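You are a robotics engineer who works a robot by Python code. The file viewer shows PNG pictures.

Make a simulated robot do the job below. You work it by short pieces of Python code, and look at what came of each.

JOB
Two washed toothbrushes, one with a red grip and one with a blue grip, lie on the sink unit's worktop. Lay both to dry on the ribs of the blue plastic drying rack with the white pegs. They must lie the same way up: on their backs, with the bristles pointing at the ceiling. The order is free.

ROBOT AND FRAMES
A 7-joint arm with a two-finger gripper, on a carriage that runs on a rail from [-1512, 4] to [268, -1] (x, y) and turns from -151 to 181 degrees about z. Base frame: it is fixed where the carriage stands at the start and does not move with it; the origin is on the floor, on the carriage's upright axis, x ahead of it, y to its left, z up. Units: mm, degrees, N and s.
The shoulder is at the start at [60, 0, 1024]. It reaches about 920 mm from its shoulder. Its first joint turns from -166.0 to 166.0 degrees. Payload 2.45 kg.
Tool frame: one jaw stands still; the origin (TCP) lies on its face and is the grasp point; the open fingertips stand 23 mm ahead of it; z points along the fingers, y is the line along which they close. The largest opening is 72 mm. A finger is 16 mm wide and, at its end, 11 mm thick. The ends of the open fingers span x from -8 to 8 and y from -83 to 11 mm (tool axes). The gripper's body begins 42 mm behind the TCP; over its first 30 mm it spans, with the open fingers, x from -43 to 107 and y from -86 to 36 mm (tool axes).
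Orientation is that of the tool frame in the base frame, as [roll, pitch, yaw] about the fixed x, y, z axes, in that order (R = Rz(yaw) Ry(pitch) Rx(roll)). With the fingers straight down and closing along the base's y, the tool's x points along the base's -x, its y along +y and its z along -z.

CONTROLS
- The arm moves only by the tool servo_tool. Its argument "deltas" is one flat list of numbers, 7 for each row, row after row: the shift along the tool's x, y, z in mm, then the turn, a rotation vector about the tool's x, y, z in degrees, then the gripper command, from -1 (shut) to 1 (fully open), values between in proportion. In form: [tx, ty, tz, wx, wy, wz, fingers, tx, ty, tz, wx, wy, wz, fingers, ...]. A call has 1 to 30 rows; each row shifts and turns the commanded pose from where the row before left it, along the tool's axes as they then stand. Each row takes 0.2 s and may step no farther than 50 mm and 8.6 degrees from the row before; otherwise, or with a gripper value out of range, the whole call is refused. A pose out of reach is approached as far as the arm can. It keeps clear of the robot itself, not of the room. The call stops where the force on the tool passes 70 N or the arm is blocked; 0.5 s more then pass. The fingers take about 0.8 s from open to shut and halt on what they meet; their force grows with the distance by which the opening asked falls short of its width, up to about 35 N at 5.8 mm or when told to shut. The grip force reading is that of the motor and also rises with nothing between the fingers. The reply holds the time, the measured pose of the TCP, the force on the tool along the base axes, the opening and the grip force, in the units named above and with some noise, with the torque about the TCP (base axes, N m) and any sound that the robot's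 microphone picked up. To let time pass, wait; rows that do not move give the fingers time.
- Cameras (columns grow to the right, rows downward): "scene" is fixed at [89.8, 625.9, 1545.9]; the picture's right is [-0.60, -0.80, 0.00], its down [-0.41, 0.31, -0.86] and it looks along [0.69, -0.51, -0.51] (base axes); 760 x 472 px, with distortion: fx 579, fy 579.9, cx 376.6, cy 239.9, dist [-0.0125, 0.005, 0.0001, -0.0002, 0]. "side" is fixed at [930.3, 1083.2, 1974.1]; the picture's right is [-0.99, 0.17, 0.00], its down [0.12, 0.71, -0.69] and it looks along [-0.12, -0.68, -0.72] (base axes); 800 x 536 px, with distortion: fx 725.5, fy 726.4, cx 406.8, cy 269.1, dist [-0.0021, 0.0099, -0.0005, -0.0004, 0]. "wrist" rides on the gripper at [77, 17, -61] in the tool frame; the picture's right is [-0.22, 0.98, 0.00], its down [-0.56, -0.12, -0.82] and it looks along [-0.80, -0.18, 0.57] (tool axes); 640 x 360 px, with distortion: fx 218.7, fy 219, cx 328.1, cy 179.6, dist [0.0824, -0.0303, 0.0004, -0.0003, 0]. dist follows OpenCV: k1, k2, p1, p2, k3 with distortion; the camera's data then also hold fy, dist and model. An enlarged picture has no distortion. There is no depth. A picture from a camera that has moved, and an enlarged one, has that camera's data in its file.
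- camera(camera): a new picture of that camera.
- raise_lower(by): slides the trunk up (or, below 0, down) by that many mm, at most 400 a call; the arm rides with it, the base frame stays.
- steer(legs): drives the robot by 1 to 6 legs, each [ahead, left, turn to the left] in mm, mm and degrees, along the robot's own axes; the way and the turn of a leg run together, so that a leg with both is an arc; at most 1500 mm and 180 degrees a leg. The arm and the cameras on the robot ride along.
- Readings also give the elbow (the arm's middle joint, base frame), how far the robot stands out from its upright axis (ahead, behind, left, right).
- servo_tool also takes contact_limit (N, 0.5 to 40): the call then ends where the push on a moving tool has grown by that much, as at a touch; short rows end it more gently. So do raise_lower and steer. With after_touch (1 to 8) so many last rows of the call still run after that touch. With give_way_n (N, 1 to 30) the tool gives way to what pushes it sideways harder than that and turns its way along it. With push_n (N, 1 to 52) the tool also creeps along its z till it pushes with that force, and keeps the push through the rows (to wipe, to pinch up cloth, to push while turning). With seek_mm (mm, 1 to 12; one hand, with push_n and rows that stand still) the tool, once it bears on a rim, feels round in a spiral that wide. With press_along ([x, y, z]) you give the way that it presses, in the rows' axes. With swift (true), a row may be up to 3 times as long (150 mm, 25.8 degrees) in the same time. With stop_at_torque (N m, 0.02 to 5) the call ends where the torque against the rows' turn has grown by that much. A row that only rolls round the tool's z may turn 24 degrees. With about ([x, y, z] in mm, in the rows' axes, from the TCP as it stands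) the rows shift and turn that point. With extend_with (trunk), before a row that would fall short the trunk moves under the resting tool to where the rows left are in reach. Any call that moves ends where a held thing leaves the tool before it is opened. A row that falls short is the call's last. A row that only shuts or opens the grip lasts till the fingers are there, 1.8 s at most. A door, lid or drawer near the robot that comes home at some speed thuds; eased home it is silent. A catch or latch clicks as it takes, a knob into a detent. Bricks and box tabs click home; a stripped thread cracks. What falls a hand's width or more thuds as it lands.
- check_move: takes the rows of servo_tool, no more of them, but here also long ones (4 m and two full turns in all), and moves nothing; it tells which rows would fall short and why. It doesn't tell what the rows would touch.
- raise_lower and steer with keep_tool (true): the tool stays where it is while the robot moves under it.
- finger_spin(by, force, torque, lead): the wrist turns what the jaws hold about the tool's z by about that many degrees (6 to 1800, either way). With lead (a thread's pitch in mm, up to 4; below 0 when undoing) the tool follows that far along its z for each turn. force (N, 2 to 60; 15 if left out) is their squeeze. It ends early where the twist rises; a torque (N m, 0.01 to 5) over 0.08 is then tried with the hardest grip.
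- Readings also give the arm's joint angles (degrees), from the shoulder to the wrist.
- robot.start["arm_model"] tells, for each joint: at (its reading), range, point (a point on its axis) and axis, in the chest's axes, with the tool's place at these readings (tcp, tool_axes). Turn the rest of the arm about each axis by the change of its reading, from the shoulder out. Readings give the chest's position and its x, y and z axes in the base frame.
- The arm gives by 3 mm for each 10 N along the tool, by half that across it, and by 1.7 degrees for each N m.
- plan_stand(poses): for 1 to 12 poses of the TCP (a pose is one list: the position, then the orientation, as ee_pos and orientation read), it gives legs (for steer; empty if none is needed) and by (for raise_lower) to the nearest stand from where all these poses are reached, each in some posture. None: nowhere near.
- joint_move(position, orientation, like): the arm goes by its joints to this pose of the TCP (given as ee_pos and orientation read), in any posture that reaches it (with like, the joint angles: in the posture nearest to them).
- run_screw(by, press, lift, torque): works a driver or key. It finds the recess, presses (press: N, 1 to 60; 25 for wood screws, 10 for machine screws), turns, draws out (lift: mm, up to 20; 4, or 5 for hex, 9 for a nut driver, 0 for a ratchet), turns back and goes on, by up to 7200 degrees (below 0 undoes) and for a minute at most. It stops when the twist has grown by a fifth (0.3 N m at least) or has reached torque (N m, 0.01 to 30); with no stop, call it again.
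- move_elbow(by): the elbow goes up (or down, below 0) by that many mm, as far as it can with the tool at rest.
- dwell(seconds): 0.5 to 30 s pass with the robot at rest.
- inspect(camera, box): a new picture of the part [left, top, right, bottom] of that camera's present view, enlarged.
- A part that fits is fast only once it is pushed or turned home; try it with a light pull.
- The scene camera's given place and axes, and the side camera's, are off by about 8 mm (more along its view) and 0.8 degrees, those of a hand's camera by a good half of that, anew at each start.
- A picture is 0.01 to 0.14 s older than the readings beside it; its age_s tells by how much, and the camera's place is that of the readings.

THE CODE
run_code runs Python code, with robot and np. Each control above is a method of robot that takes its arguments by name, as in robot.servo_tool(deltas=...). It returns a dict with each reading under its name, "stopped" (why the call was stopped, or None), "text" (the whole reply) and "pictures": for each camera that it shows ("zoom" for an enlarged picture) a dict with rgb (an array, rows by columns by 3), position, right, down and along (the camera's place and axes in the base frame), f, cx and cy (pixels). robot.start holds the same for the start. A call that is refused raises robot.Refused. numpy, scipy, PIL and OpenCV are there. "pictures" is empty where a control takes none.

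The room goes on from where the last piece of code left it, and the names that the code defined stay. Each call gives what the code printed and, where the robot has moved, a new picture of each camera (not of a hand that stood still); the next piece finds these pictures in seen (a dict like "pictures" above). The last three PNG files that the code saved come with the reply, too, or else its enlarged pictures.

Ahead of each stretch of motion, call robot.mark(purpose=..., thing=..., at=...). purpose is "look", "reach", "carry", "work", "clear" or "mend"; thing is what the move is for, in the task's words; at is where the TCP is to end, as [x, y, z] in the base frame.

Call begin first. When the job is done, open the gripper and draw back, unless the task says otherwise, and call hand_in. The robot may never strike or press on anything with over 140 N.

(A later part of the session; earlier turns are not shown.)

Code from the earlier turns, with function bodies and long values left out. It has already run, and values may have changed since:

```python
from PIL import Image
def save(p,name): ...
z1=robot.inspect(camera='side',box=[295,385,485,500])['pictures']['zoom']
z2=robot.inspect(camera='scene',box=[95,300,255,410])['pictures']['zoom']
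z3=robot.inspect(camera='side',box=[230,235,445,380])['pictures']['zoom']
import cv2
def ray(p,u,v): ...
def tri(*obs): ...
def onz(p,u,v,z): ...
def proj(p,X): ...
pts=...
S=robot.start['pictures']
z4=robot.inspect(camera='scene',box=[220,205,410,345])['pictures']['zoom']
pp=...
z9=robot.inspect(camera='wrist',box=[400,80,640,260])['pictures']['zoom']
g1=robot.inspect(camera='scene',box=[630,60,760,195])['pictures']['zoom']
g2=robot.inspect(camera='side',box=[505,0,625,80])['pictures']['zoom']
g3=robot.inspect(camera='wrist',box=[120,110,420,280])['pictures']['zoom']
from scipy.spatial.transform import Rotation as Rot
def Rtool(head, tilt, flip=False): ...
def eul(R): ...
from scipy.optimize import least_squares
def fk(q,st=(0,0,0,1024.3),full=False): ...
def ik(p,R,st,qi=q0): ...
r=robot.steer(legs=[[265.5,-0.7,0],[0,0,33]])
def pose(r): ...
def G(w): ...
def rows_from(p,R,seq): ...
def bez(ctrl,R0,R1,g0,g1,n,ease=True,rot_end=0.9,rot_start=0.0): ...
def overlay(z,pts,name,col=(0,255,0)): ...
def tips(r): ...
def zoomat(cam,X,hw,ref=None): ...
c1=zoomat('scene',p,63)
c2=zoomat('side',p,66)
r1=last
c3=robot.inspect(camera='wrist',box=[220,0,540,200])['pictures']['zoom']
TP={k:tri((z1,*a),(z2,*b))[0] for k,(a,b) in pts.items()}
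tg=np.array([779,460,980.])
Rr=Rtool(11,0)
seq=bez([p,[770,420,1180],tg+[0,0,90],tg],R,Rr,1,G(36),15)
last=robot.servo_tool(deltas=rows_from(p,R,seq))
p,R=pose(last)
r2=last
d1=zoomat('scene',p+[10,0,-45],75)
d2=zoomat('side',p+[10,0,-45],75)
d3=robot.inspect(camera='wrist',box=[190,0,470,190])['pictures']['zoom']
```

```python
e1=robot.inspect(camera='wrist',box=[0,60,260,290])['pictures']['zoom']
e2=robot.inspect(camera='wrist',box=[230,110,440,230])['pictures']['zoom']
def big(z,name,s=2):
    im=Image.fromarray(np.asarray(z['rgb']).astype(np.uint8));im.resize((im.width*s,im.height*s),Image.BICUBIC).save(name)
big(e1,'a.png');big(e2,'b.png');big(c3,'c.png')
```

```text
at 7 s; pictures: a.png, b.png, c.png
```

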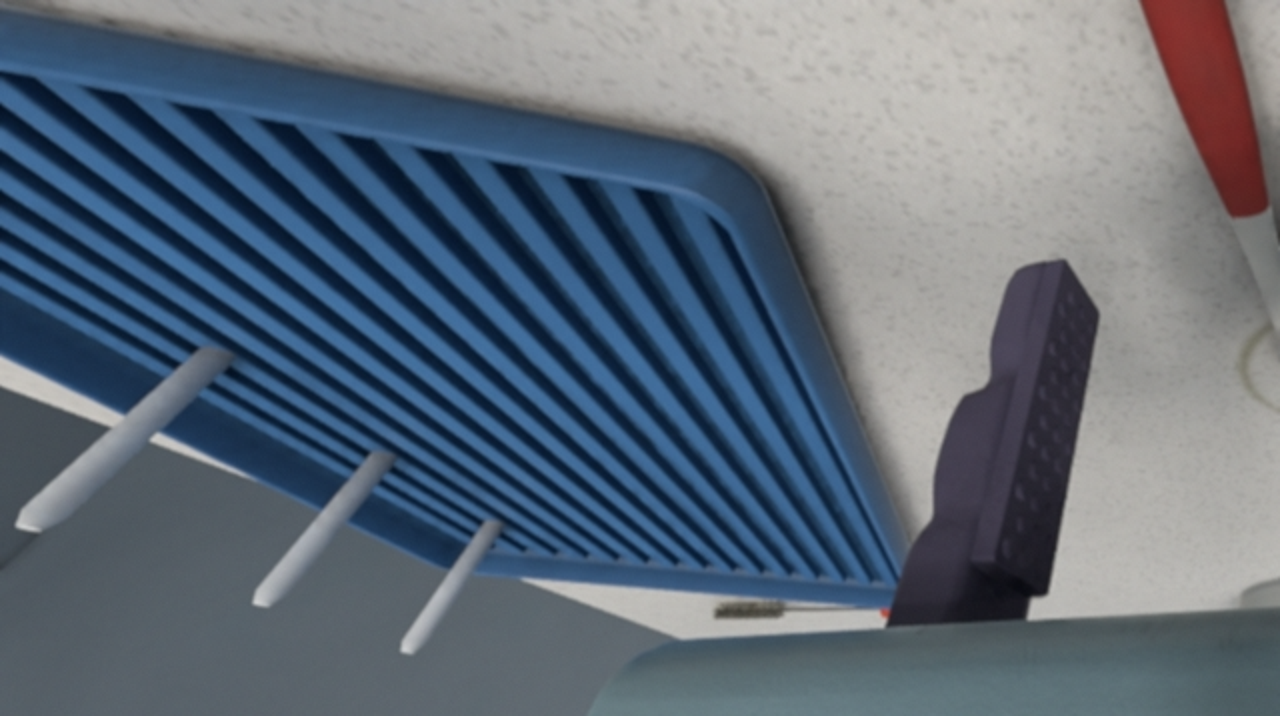

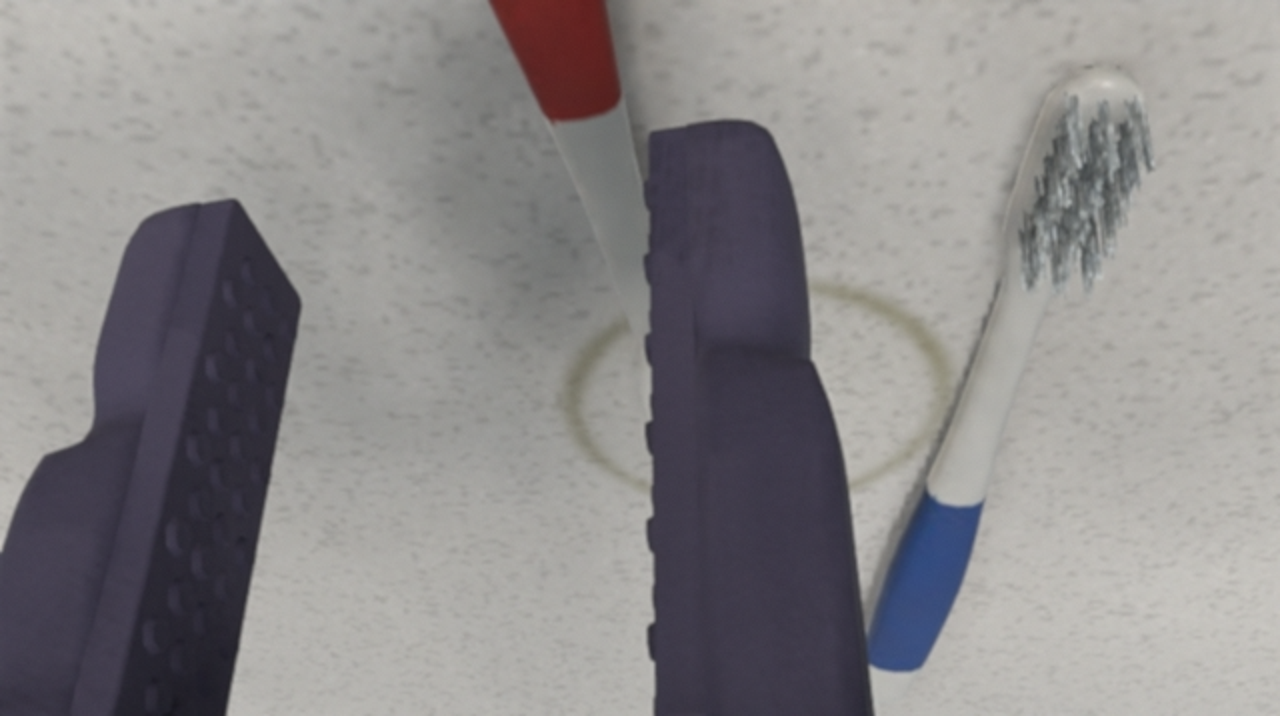

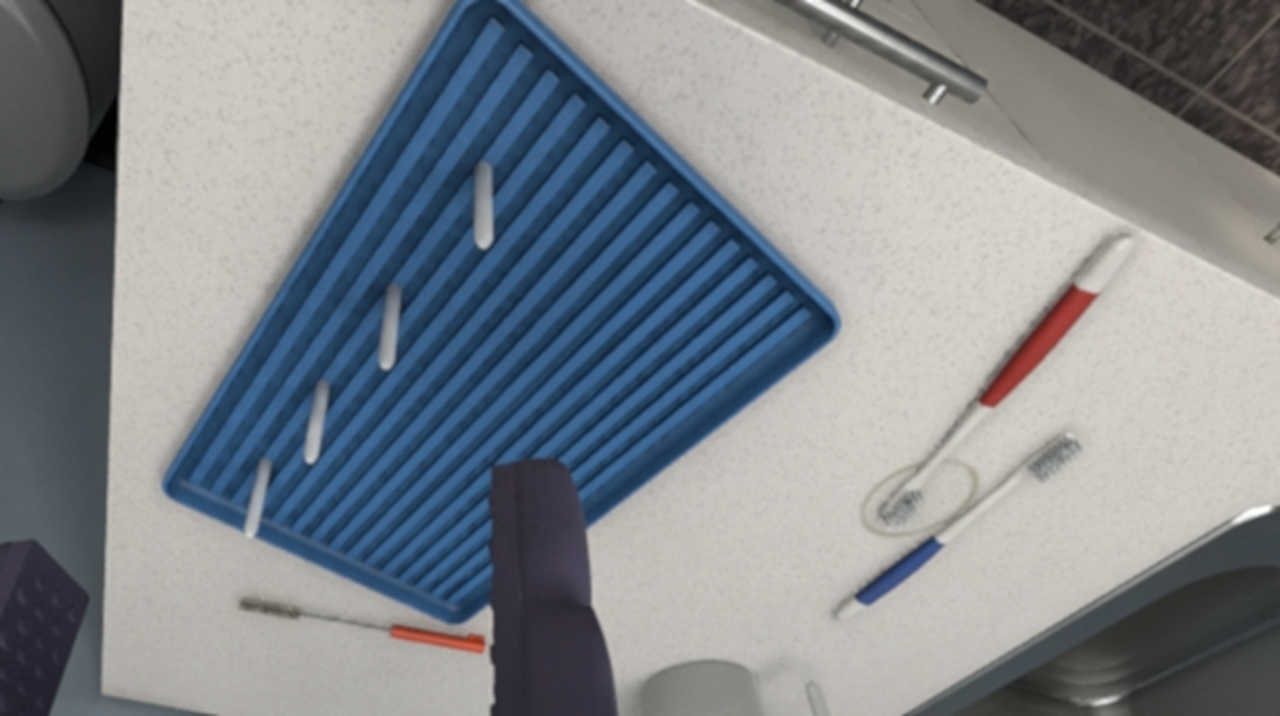

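```python
r0=robot.start
OBS=[] # cam, pic, name, uv, sigma(px)
for k,(a,b) in pts.items():
    s=3 if '_g' in k else 6
    OBS+=[('side',z1,k,a,s),('scene',z2,k,b,s)]
for k,(a,b) in pp.items():
    if k.startswith('p') : OBS+=[('side',z3,k,a,1.5),('scene',z4,k,b,1.5)]
OBS+=[('side',z3,'rib1_wall',(72,398),2),('scene',z4,'rib1_wall',(138,133),2),('side',z3,'ribL_wall',(166,109),2),('scene',z4,'ribL_wall',(444,77),2),
('side',z3,'rib1_front',(674,453),2),('wrist',c3,'rib1_front',(403,155.5),1),('side',z3,'ribL_front',(716,155),2),('wrist',c3,'ribL_front',(249,11.5),1)]
for k,uv in {'pt4':(484,243),'pt3':(386,365),'pt2':(311,459),'pt1':(251,533),'pb4':(484,168),'pb3':(394,290),'pb2':(323,385),'pb1':(265,463),'red_g1':(1085,289),'red_g2':(987,404),'blue_g2':(938,541),'blue_g1':(862,600),'wallcorner':(102,694)}.items(): OBS.append(('wrist',c3,k,np.array(uv)/2-.25,1))
OBS+=[('side',S['side'],'wallcorner',(123,267),1),('scene',S['scene'],'wallcorner',(287,178),1)]
for k,uv in {'pt3':(28,526),'pt2':(261,603),'pt1':(407,651),'pb3':(215,357),'pb2':(382,457),'pb1':(493,524)}.items(): OBS.append(('wrist',e1,k,np.array(uv)/2-.25,1.5))
for k,uv in {'red_g2':(586,113),'blue_g2':(955,500),'blue_g1':(896,665)}.items(): OBS.append(('wrist',e2,k,np.array(uv)/2-.25,3))
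OBS.append(('wrist',d3,'red_g1',(247,37),3))
for k,uv in {'pt4':(299,158),'pt3':(255,196),'pt2':(221,227)}.items(): OBS.append(('wrist',z9,k,uv,1.5))
FO=[('scene',g1,r0,-1,1,(499,365),2),('scene',g1,r0,1,1,(535,375),2),('side',g2,r0,-1,1,(166,293),2),('side',g2,r0,1,1,(213,289),2),
('scene',c1,r1,-1,1,(443,208),2),('scene',c1,r1,1,1,(499,213),2),('side',c2,r1,-1,1,(213,205),2),('side',c2,r1,1,1,(251,184),2),('side',c2,r1,-1,0,(391,323),2),
('scene',d1,r2,1,0,(405,206),2),('scene',d1,r2,1,1,(519,139),2),
('wrist',g3,r0,1,1,(188,89),1.5),('wrist',g3,r0,-1,1,(221,122),1.5),('wrist',g3,r0,1,0,(453,46),1.5),
('wrist',e2,r2,1,1,(118,99.5),1.5),('wrist',e2,r2,-1,1,(150.5,150),1.5),('wrist',e2,r2,1,0,(324.5,66),1.5)]
CI={'scene':0,'side':1,'wrist':2}
def corr(p,e):
    B=np.array([p['right'],p['down'],p['along']]).T;B2=B@Rot.from_rotvec(e[3:],degrees=True).as_matrix()
    q=dict(p);q['position']=np.array(p['position'])+B@e[:3];q['right'],q['down'],q['along']=B2.T;return q
def BA(extra=None):
    names=sorted({o[2] for o in OBS});X0=np.array([tri(*[(o[1],*o[3]) for o in OBS if o[2]==n])[0] for n in names])
    def f(x):
        E=x[:18].reshape(3,6);hw,tz,yo=x[18:21];X=dict(zip(names,x[21:].reshape(-1,3)));res=[]
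        for c,p,n,uv,s in OBS: res+=list((proj(corr(p,E[CI[c]]),X[n])-uv)/s)
        for c,p,r,sx,mv,uv,s in FO:
            a,R=pose(r);res+=list((proj(corr(p,E[CI[c]]),a+R@np.array([sx*hw,(-r['grip_width']-yo) if mv else yo,tz]))-uv)/s)
        res+=list((E/np.array([[6,6,9,.6,.6,.6]]*2+[[3,3,5,.35,.35,.35]])).ravel())+[(hw-7.7)/.5,(tz-23)/.5,yo/.5]
        if extra: res+=extra(X)
        return np.array(res)
    s=least_squares(f,np.r_[np.zeros(18),7.7,23,0,X0.ravel()],loss='soft_l1')
    return s.x[:18].reshape(3,6),s.x[18:21],dict(zip(names,s.x[21:].reshape(-1,3))),s
E,fp,X,s=BA()
np.set_printoptions(precision=2)
print(E,fp,np.sqrt(np.mean(s.fun**2)),np.abs(s.fun).max())
for k in X: print(k,X[k])
def C(c,p): return corr(p,E[CI[c]])
for k,(a,b) in pts.items(): print(k,tri((C('side',z1),*a),(C('scene',z2),*b)))
# ring stain centre gives worktop height
print('ring',tri((C('side',z1),345,276),(C('scene',z2),324,197)))
print('corner',tri((C('side',S['side']),426,232),(C('scene',S['scene']),450,291)))
```

```text
[[ 4.65 -0.21 -0.32 -0.18 -0.41  0.1 ]
 [-1.19 -3.27 -1.06 -0.53 -0.05  0.05]
 [-4.74 -2.9  -7.94 -0.23 -0.33 -0.54]] [ 7.6  22.99  0.94] 0.8030731876531999 6.360206795474596
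blue_butt [993.77 514.68 913.8 ]
blue_g1 [968.78 516.09 918.02]
blue_g2 [898.93 516.26 916.7 ]
blue_tip [804.41 517.98 911.56]
pb1 [991.26  87.38 918.32]
pb2 [923.98 107.08 918.28]
pb3 [856.83 126.53 918.34]
pb4 [789.32 146.01 917.59]
pt1 [991.14  87.36 975.88]
pt2 [923.77 106.88 975.81]
pt3 [856.69 126.19 975.45]
pt4 [788.96 146.05 976.45]
red_butt [711.83 432.98 914.25]
red_g1 [736.23 437.57 915.72]
red_g2 [804.76 451.77 916.35]
red_tip [896.95 470.63 912.54]
rib1_front [794.07 319.95 917.67]
rib1_wall [1080.7   236.34  916.99]
ribL_front [738.83 131.52 918.28]
ribL_wall [1026.09   46.93  916.75]
wallcorner [1327.24   -1.54  911.96]
red_butt (array([711.75, 433.01, 914.31]), [0.1, 0.1])
red_g1 (array([734.98, 438.  , 916.56]), [0.2, 0.2])
red_g2 (array([804.83, 451.4 , 915.91]), [0.3, 0.3])
red_tip (array([896.89, 470.48, 912.52]), [1.3, 1.3])
blue_butt (array([993.75, 514.64, 913.74]), [0.5, 0.5])
blue_g1 (array([969.16, 515.88, 917.9 ]), [0.1, 0.1])
blue_g2 (array([898.64, 516.28, 916.59]), [0.2, 0.2])
blue_tip (array([804.33, 518.04, 911.62]), [0.4, 0.4])
ring (array([879.09, 478.13, 910.18]), [0.2, 0.2])
corner (array([706.66,  -0.9 , 910.84]), [0.8, 0.8])
at 7 s; pictures: none, as the robot has not moved
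```

```python
p,R=pose(last)
im=d3['rgb'].astype(float);m=(im[...,0]-im[...,1])>35
for v in range(50,240,20):
    us=np.where(m[v])[0]
    a=R.T@(onz(C('wrist',d3),us[0]-.5,v,914.5)-p);b=R.T@(onz(C('wrist',d3),us[-1]+.5,v,914.5)-p);print(v,a,b)
im=z1['rgb'].astype(float);m=(im[...,2]-im[...,0])>20
for u in range(130,305,20):
    vs=np.where(m[330:430,u])[0]+330
    a=onz(C('side',z1),u,vs[0]-.5,914.5);b=onz(C('side',z1),u,vs[-1]+.5,914.5);print(u,(a+b)/2,(vs[-1]-vs[0]+1)/z1['f']*((a-z1['position'])@z1['along'])*np.cos(np.arctan((380-z1['cy'])/z1['f'])))
```

```text
50 [ 43.73 -21.21  65.39] [40.5  -6.51 65.31]
70 [ 38.67 -21.26  65.38] [35.4  -6.31 65.3 ]
90 [ 33.25 -21.32  65.37] [29.93 -6.1  65.29]
110 [ 27.41 -21.38  65.36] [24.1  -6.17 65.28]
130 [ 21.12 -21.44  65.35] [17.75 -5.94 65.26]
150 [ 14.23 -21.19  65.34] [10.95 -6.   65.25]
170 [  6.84 -21.25  65.32] [ 3.63 -6.4  65.24]
190 [ -1.37 -20.63  65.31] [-4.34 -6.84 65.23]
210 [-10.35 -19.95  65.29] [-13.05  -7.32  65.22]
230 [-20.29 -18.82  65.26] [-22.55  -8.22  65.2 ]
130 [966.24 514.22 914.5 ] 13.4982812866708
150 [958.66 514.26 914.5 ] 13.508256919783209
170 [951.08 514.31 914.5 ] 13.518246996647303
190 [943.48 514.36 914.5 ] 14.263042511808612
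210 [935.87 514.4  914.5 ] 14.273608288930443
230 [928.26 514.46 914.5 ] 13.548304204129787
250 [920.63 514.51 914.5 ] 12.82228448168163
270 [913.04 514.97 914.5 ] 12.092544618516474
290 [905.42 515.23 914.5 ] 10.995916476148354
at 7 s; pictures: none, as the robot has not moved
```

```python
p,R=pose(last)
Rr=Rtool(11.1,0)
gp=p+R@np.array([0,-5.2,45]);gp[2]=937
robot.mark(purpose='reach',thing='toothbrush with the red grip',at=[gp[0],gp[1],934])
seq=bez([p,[gp[0],gp[1],968],[gp[0],gp[1],955],gp],R,Rr,None,G(36),5)
last=robot.servo_tool(deltas=rows_from(p,R,seq));print(last['ee_pos'],last['contact_force'],last['stopped'])
rows=[0,0,1,0,0,0,G(36)]*7+[0,0,-1,0,0,0,G(36)]
last=robot.servo_tool(deltas=rows,contact_limit=2.5,after_touch=1);print(last['text'])
p,R=pose(last)
save(zoomat('scene',p+[10,0,-15],70),'a.png');save(zoomat('side',p+[10,0,-15],70),'b.png');big(robot.inspect(camera='wrist',box=[210,60,430,200])['pictures']['zoom'],'c.png')
```

```text
[777.5, 454.3, 937.4] [-0.1, -0.5, 0.3] None
time: 10.8
ee_pos: [779.0, 455.9, 934.0]
orientation: [179.8, 0.4, -169.0]
contact_force: [-1.1, -1.1, 1.2]
ft_torque: [0.0, -0.01, -0.01]
grip_width: 37.3
finger_force: 0.1
joint angles: [-2.7, 50.4, 11.5, 71.9, -29.3, 68.5, 19.1]
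elbow: [578.5, 240.7, 1253.0]
joints allow a turn about the tool's z of: [250.0, -210.0]
a touch in row 7; it went on from row 8
trunk travel left (down, up): [-506.0, 84.0]
robot x, y, heading: [259.8, -3.3, 33.3]
stands out: [738.0, 1719.0, 1196.0, 223.0]
chest position: [259.1, -0.7, 1023.0]
chest axes: [[0.835, 0.5503, 0.0001], [-0.5503, 0.835, 0.0], [0.0, 0.0, 1.0]]
at 11 s; pictures: scene, wrist, side, a.png, b.png, c.png
```

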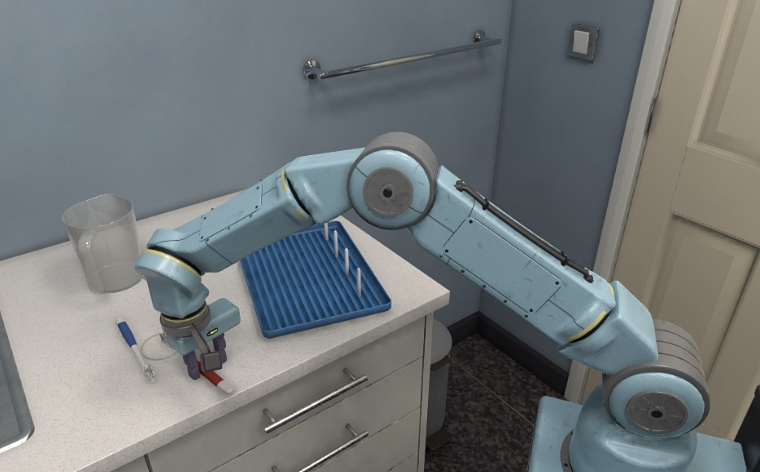

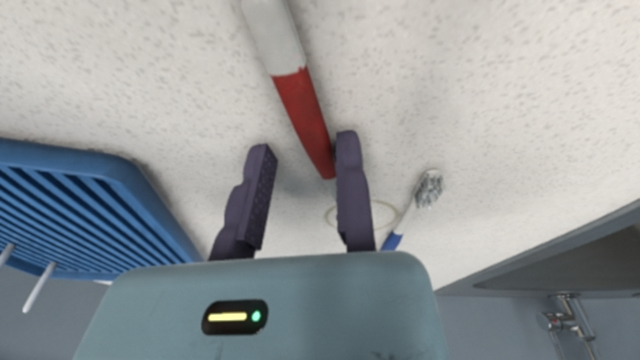

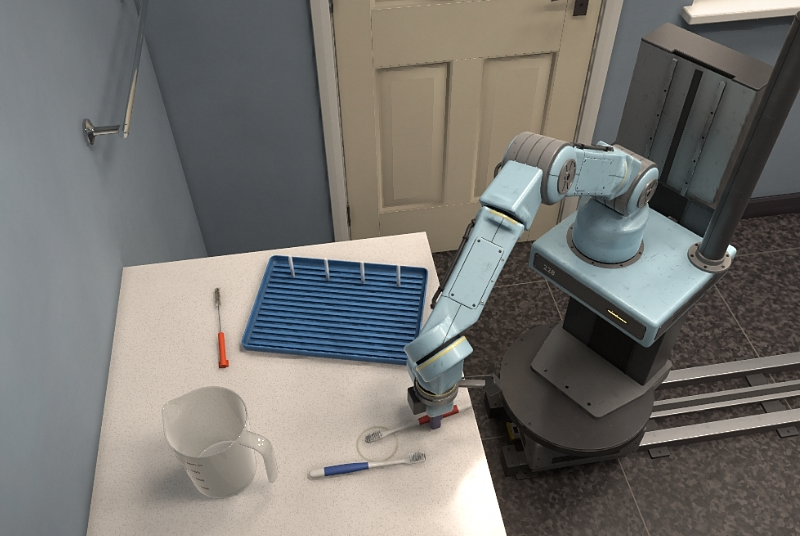

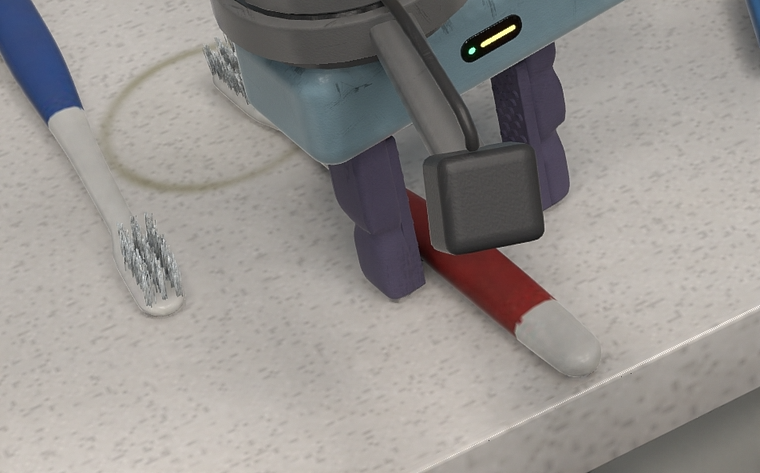

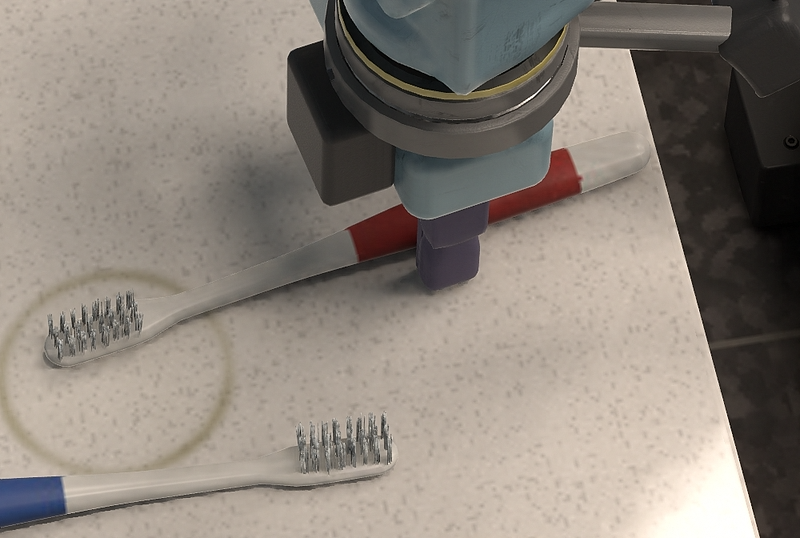

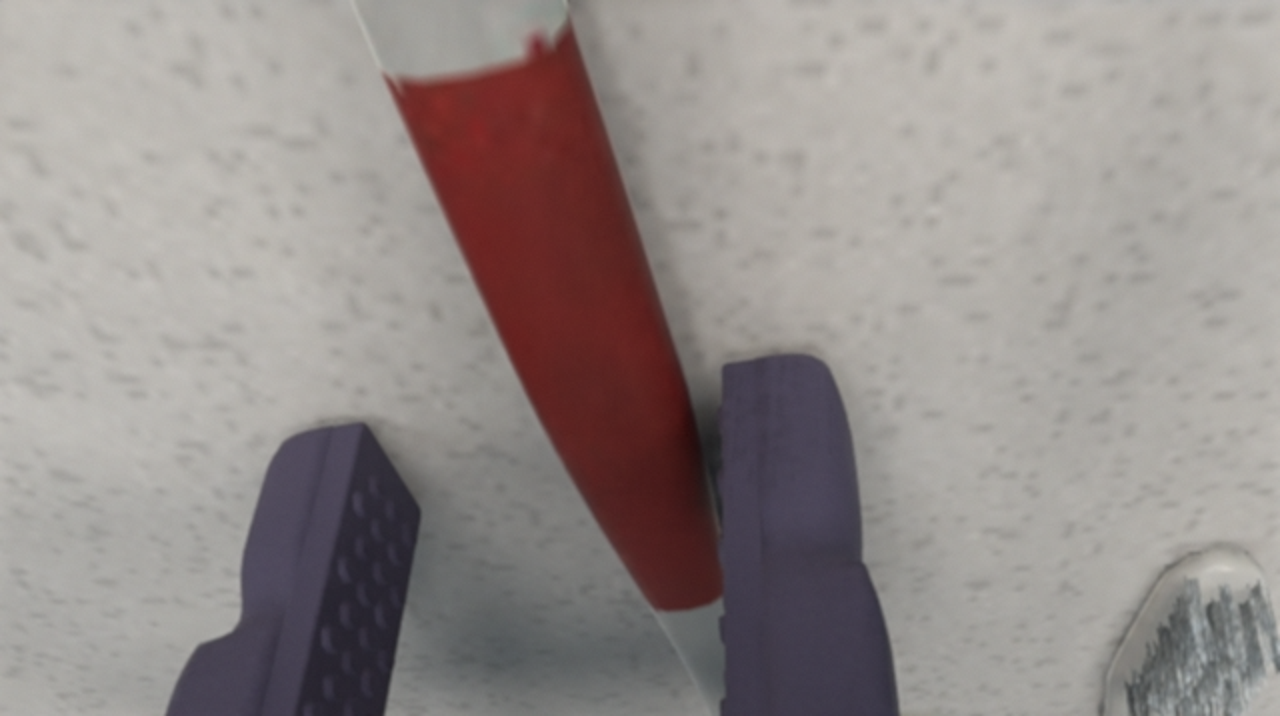

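```python
robot.mark(purpose='reach',thing='toothbrush with the red grip',at=[779,454.5,934.7])
rows=[0,-0.6,-0.9,0,0,0,G(28), 0,-0.8,0,0,0,0,G(20), 0,0,0,0,0,0,G(15.5), 0,0,0,0,0,0,G(9), 0,0,0,0,0,0,G(9)]
last=robot.servo_tool(deltas=rows);print(last['text'])
p,R=pose(last);rg=last
save(zoomat('scene',p+[30,0,-15],70),'a.png');save(zoomat('side',p+[20,0,-15],70),'b.png');wg=robot.inspect(camera='wrist',box=[190,20,470,260])['pictures']['zoom'];big(wg,'c.png')
```

```text
time: 12.3
ee_pos: [779.4, 453.3, 934.7]
orientation: [179.7, 0.1, -169.0]
contact_force: [0.8, 0.8, 0.6]
mean force: [0.09, -0.02, -0.18]
ft_torque: [0.02, -0.03, -0.03]
grip_width: 13.1
finger_force: 21.7
joint angles: [-2.2, 50.4, 11.7, 72.1, -29.1, 68.4, 18.7]
elbow: [576.4, 235.1, 1253.9]
joints allow a turn about the tool's z of: [250.0, -210.0]
trunk travel left (down, up): [-506.0, 84.0]
robot x, y, heading: [259.8, -3.3, 33.3]
stands out: [738.0, 1719.0, 1196.0, 223.0]
chest position: [259.1, -0.7, 1023.0]
chest axes: [[0.835, 0.5503, 0.0], [-0.5503, 0.835, 0.0], [0.0, 0.0, 1.0]]
at 12 s; pictures: scene, wrist, side, a.png, b.png, c.png
```

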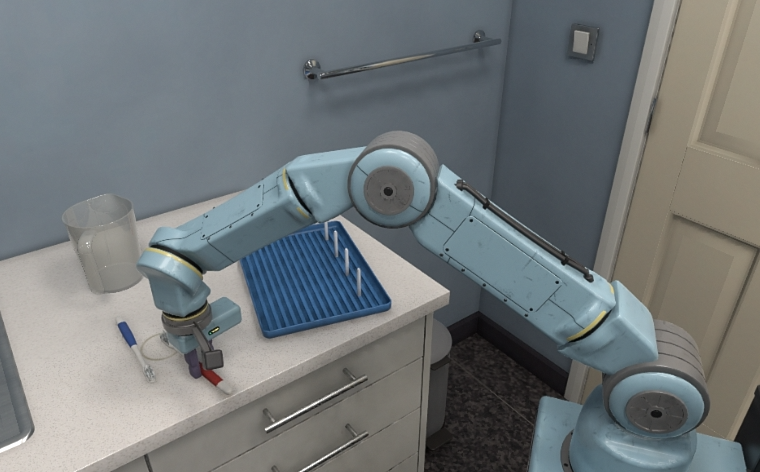

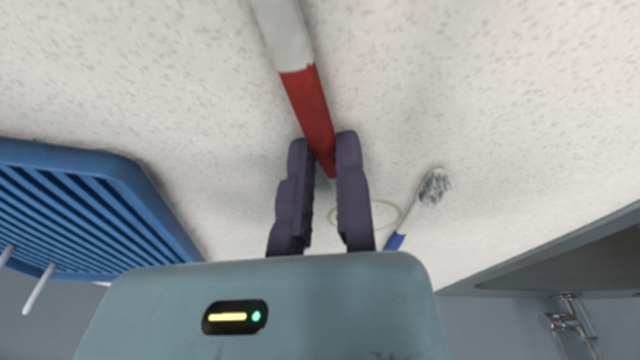

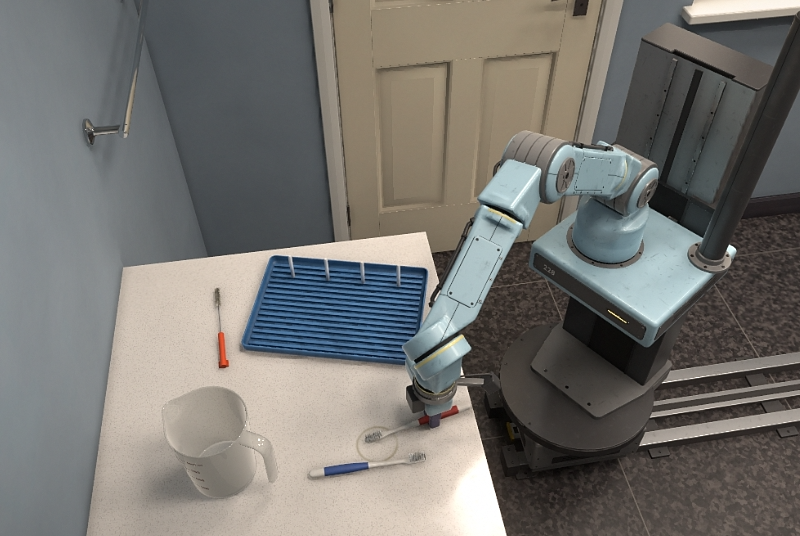

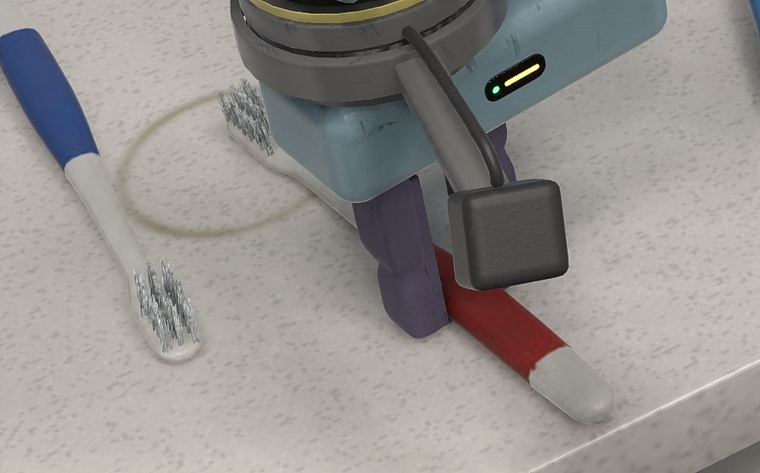

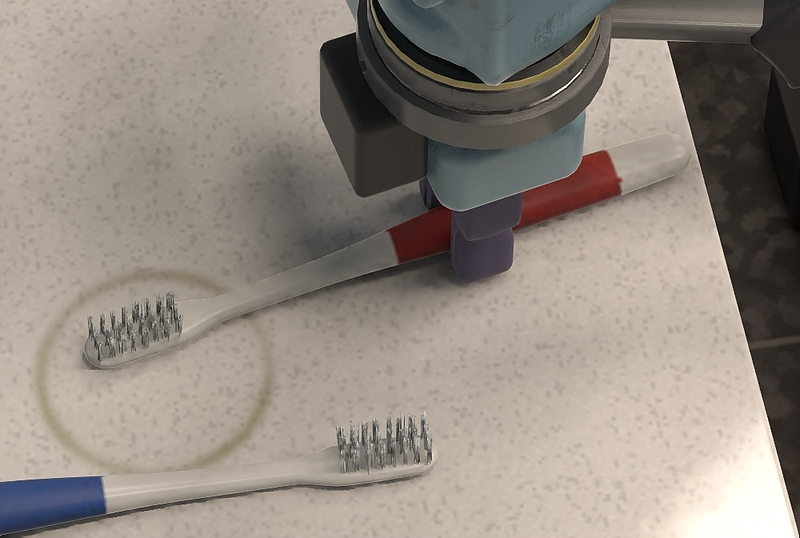

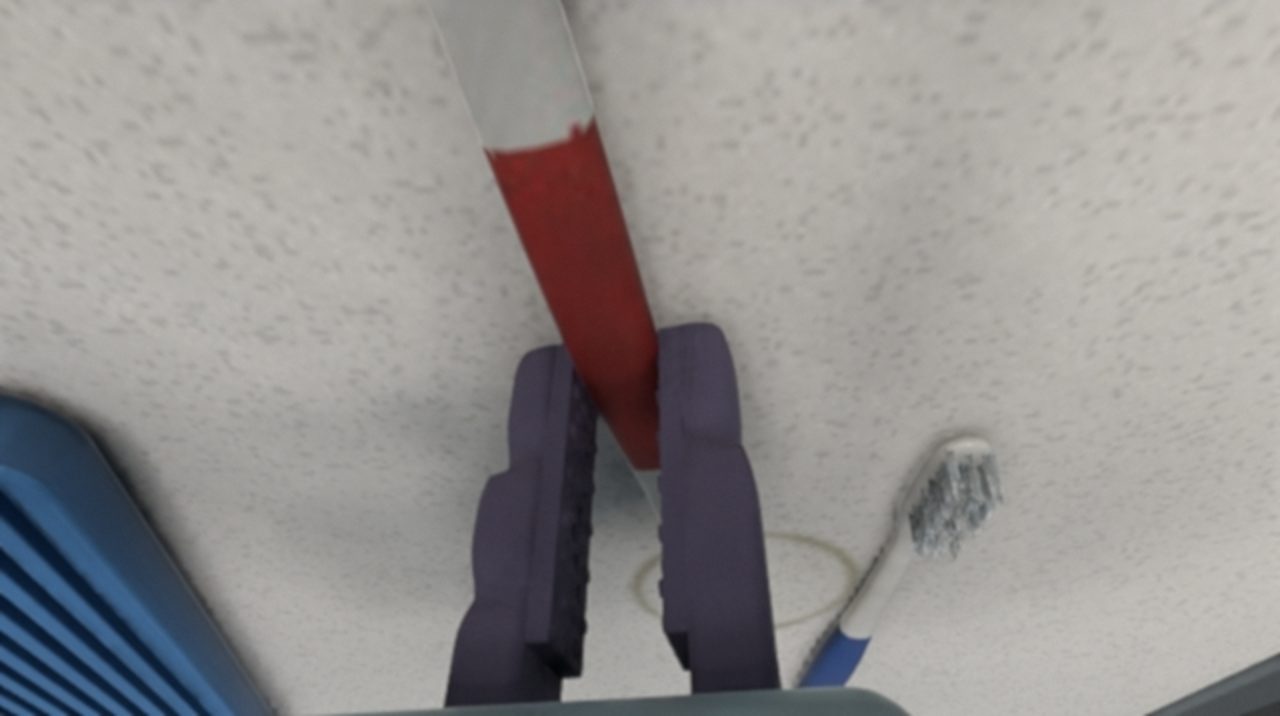

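```python
U=X['pb1']-X['pb4'];U[2]=0;U/=np.linalg.norm(U);N=np.array([-U[1],U[0],0]);ra=np.degrees(np.arctan2(U[1],U[0]))
H=ra+39
Rp=Rtool(H,0)
cen=772*U+461*N
tp=cen+24*Rp[:,0]+6.5*Rp[:,1];tp[2]=947
print(H,tp)
p,R=pose(last)
robot.mark(purpose='carry',thing='toothbrush with the red grip',at=[tp[0],tp[1],942])
seq=bez([p,p+[0,0,85],tp+[0,0,75],tp],R,Rp,None,G(9),14,rot_start=0.1,rot_end=0.85)
last=robot.servo_tool(deltas=rows_from(p,R,seq));print(last['text'])
p,R=pose(last)
save(zoomat('scene',p+[30,0,-15],75),'a.png');save(zoomat('side',p+[20,0,-15],75),'b.png');big(robot.inspect(camera='wrist',box=[190,20,470,260])['pictures']['zoom'],'c.png')
```

```text
22.81167027897787 [845.27 224.18 947.  ]
time: 15.5
ee_pos: [845.2, 224.4, 948.6]
orientation: [179.9, 0.1, -157.2]
contact_force: [-0.9, 0.5, -0.3]
ft_torque: [0.0, 0.01, 0.02]
grip_width: 13.1
finger_force: 21.9
joint angles: [21.7, 41.4, 12.8, 88.7, -26.8, 59.7, -10.7]
elbow: [596.6, 100.6, 1304.7]
joints allow a turn about the tool's z of: [300.0, -180.0]
trunk travel left (down, up): [-506.0, 84.0]
robot x, y, heading: [259.8, -3.3, 33.3]
stands out: [670.0, 1719.0, 1196.0, 223.0]
chest position: [259.0, -0.8, 1023.0]
chest axes: [[0.835, 0.5503, 0.0001], [-0.5503, 0.835, 0.0], [-0.0001, 0.0, 1.0]]
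at 16 s; pictures: scene, wrist, side, a.png, b.png, c.png
```

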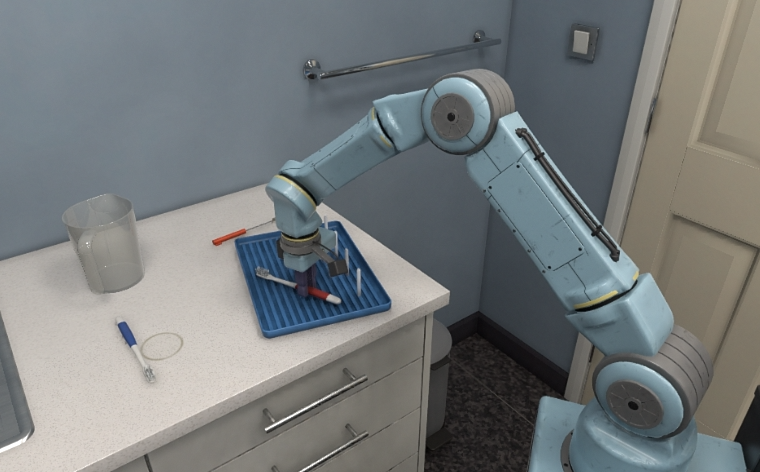

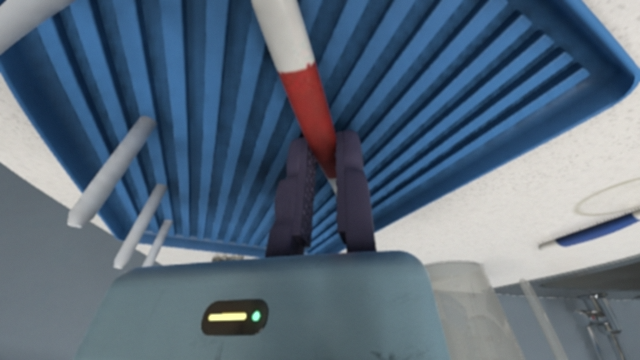

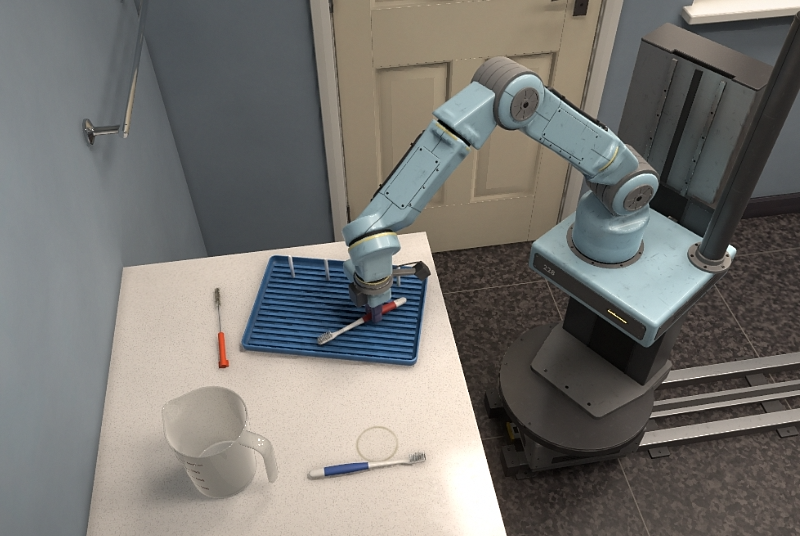

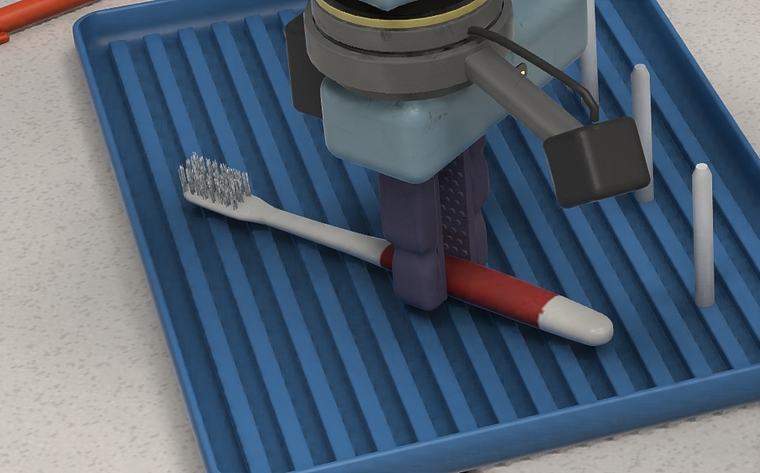

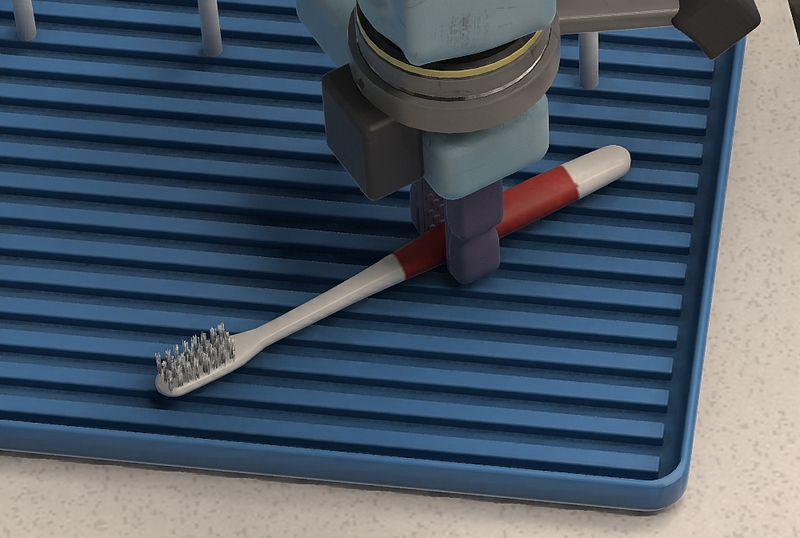

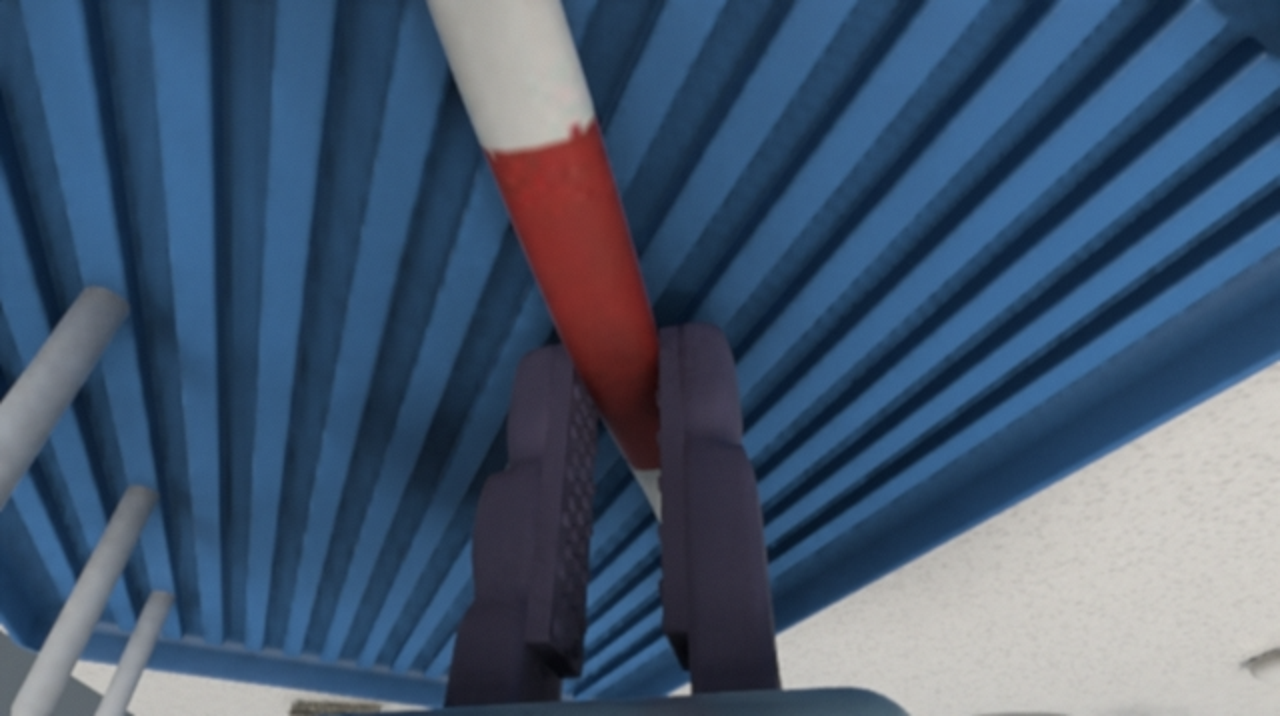

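```python
robot.mark(purpose='carry',thing='toothbrush with the red grip',at=[tp[0],tp[1],942])
rows=[0,0,2,0,0,0,G(9)]*2+[0,0,0.7,0,0,0,G(9)]*9
last=robot.servo_tool(deltas=rows,contact_limit=2.0);print(last['text'])
p,R=pose(last)
save(zoomat('scene',p+[30,0,-15],65),'a.png');save(zoomat('side',p+[20,0,-15],66),'b.png');big(robot.inspect(camera='wrist',box=[190,20,470,260])['pictures']['zoom'],'c.png')
```

```text
time: 17.0
ee_pos: [844.6, 224.9, 942.6]
orientation: [180.0, 0.1, -157.1]
contact_force: [-0.5, 0.2, 0.0]
ft_torque: [-0.01, 0.0, 0.01]
grip_width: 13.1
finger_force: 22.1
joint angles: [22.5, 41.9, 14.2, 88.8, -28.0, 59.2, -9.4]
elbow: [600.3, 98.1, 1301.9]
joints allow a turn about the tool's z of: [300.0, -180.0]
trunk travel left (down, up): [-506.0, 84.0]
robot x, y, heading: [259.8, -3.3, 33.3]
stands out: [670.0, 1719.0, 1196.0, 223.0]
chest position: [259.1, -0.7, 1022.9]
chest axes: [[0.835, 0.5503, 0.0], [-0.5503, 0.835, 0.0], [0.0, 0.0, 1.0]]
stopped in row 5: the force on the tool changed by as much as was asked; the commanded pose now lies on the row's line, as far along as the tool got
at 17 s; pictures: scene, wrist, side, a.png, b.png, c.png
```

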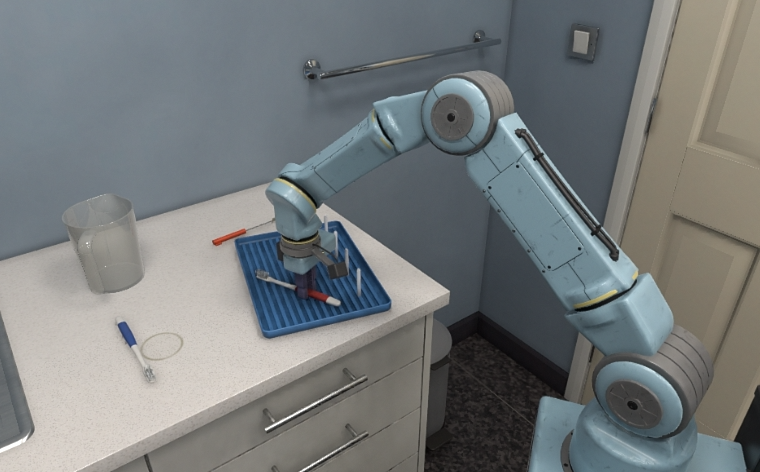

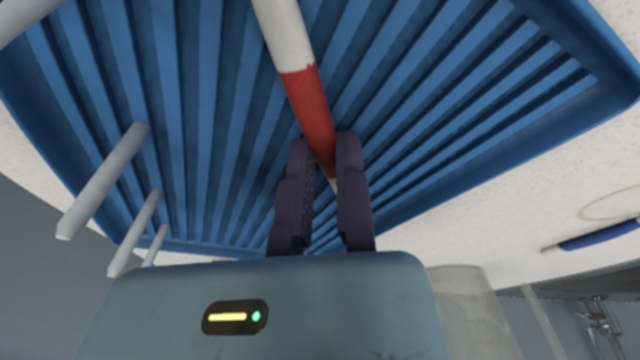

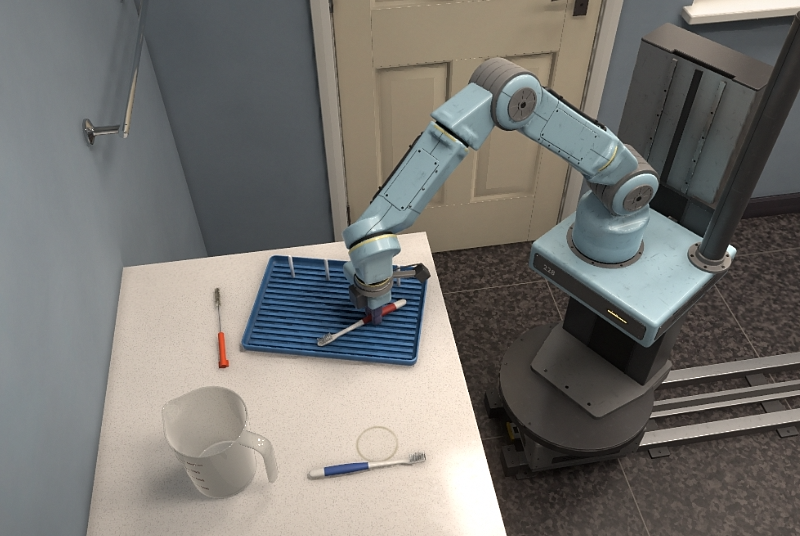

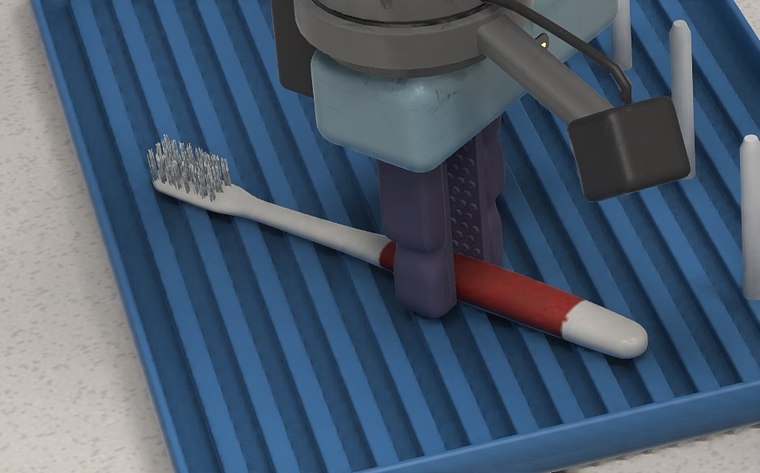

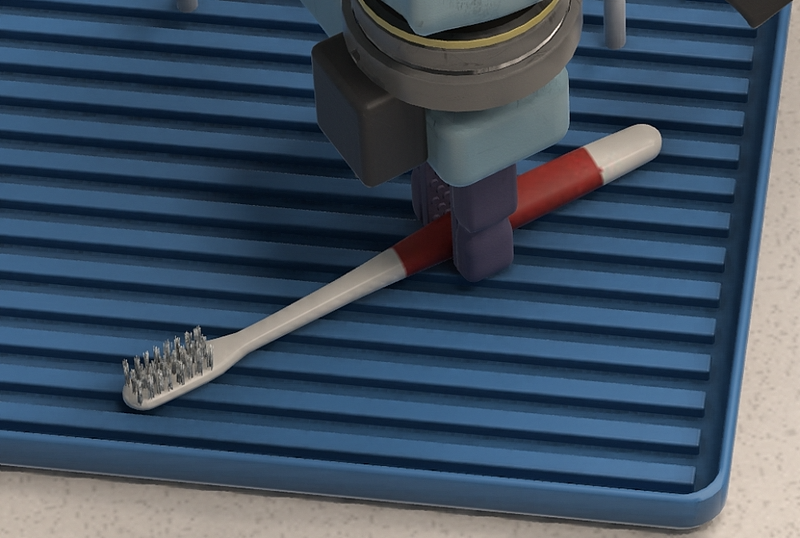

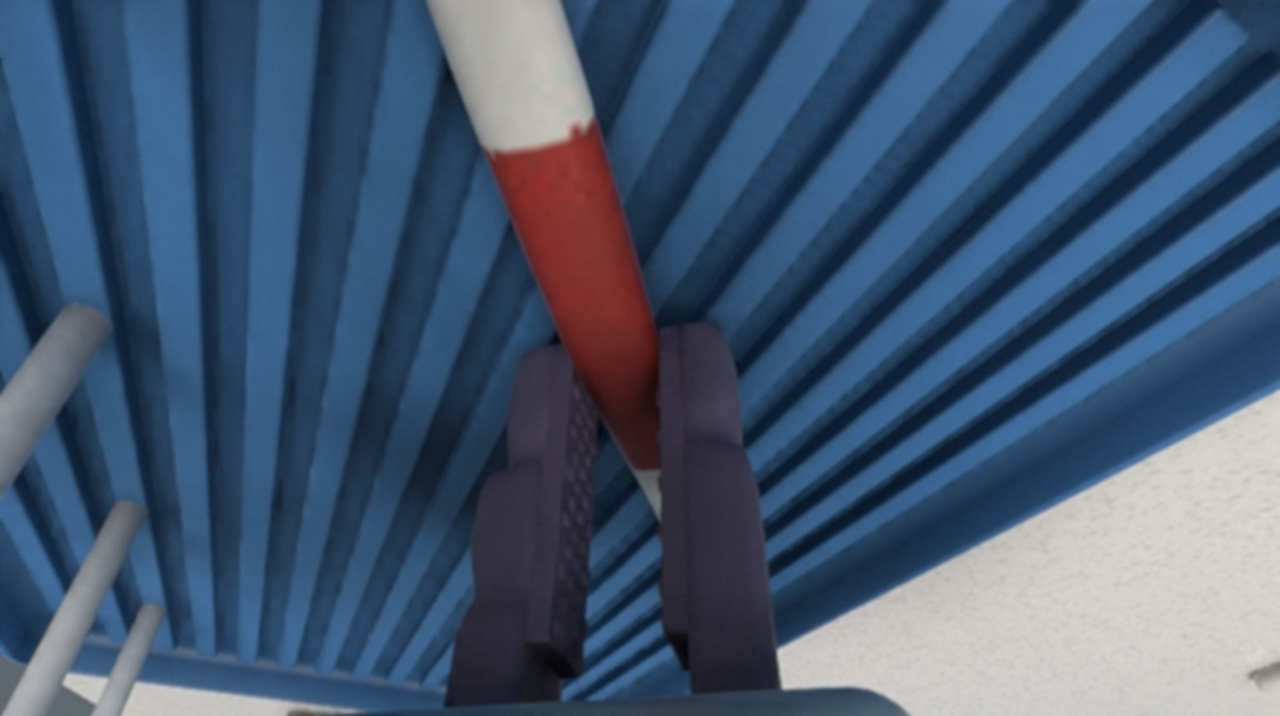

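```python
p,R=pose(last)
T=23
Rb=Rtool(-0.9,T)
gb=np.array([911,516+9,910.8+0.7+23*np.cos(np.radians(T))+8*np.sin(np.radians(T))])
pre=gb-32*Rb[:,2]
y=R[:,1]
seq1=[(p,R,G(17)),(p+1.0*y,R,G(24)),(p+3*y+[0,0,1],R,G(32)),(p+4*y+[0,0,9],R,G(32))]
p1=seq1[-1][0]
seq2=bez([p1,p1+[0,0,95],pre-70*Rb[:,2]+[0,-15,0],pre],R,Rb,None,G(32),13,rot_start=0.1,rot_end=0.8)
chk=robot.check_move(deltas=rows_from(p,R,seq1+seq2+[(gb,Rb,0),(gb+[-8,-6,35],Rb,0)]))['text'];print(chk)
if 'every row' in chk:
    robot.mark(purpose='clear',thing='toothbrush with the red grip',at=list(map(float,seq2[1][0])))
    allr=rows_from(p,R,seq1+seq2)
    last=robot.servo_tool(deltas=allr[:7*6]);print(last['ee_pos'],last['stopped'])
    if last['stopped'] is None:
        robot.mark(purpose='reach',thing='toothbrush with the blue grip',at=list(map(float,gb)))
        last=robot.servo_tool(deltas=allr[7*6:]);print(last['text'])
    p,R=pose(last)
    save(zoomat('scene',cen+[0,0,922],65),'a.png');save(zoomat('side',cen+[0,0,922],66),'b.png');w3=robot.inspect(camera='wrist',box=[190,0,470,220])['pictures']['zoom'];big(w3,'c.png')
```

```text
every row is in reach
[845.0, 237.2, 981.4] None
time: 21.3
ee_pos: [899.4, 523.7, 963.8]
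orientation: [-179.6, 23.0, 179.4]
contact_force: [-0.5, -0.6, -0.2]
ft_torque: [0.04, -0.01, -0.01]
grip_width: 32.4
finger_force: 0.1
joint angles: [-10.6, 67.7, -2.0, 30.8, -37.6, 77.7, 26.8]
elbow: [591.5, 302.7, 1141.0]
joints allow a turn about the tool's z of: [150.0, -200.0]
trunk travel left (down, up): [-506.0, 84.0]
robot x, y, heading: [259.8, -3.3, 33.3]
stands out: [850.0, 1719.0, 1196.0, 223.0]
chest position: [259.2, -0.6, 1022.9]
chest axes: [[0.835, 0.5503, -0.0001], [-0.5503, 0.835, 0.0], [0.0001, 0.0001, 1.0]]
at 21 s; pictures: scene, wrist, side, a.png, b.png, c.png
```

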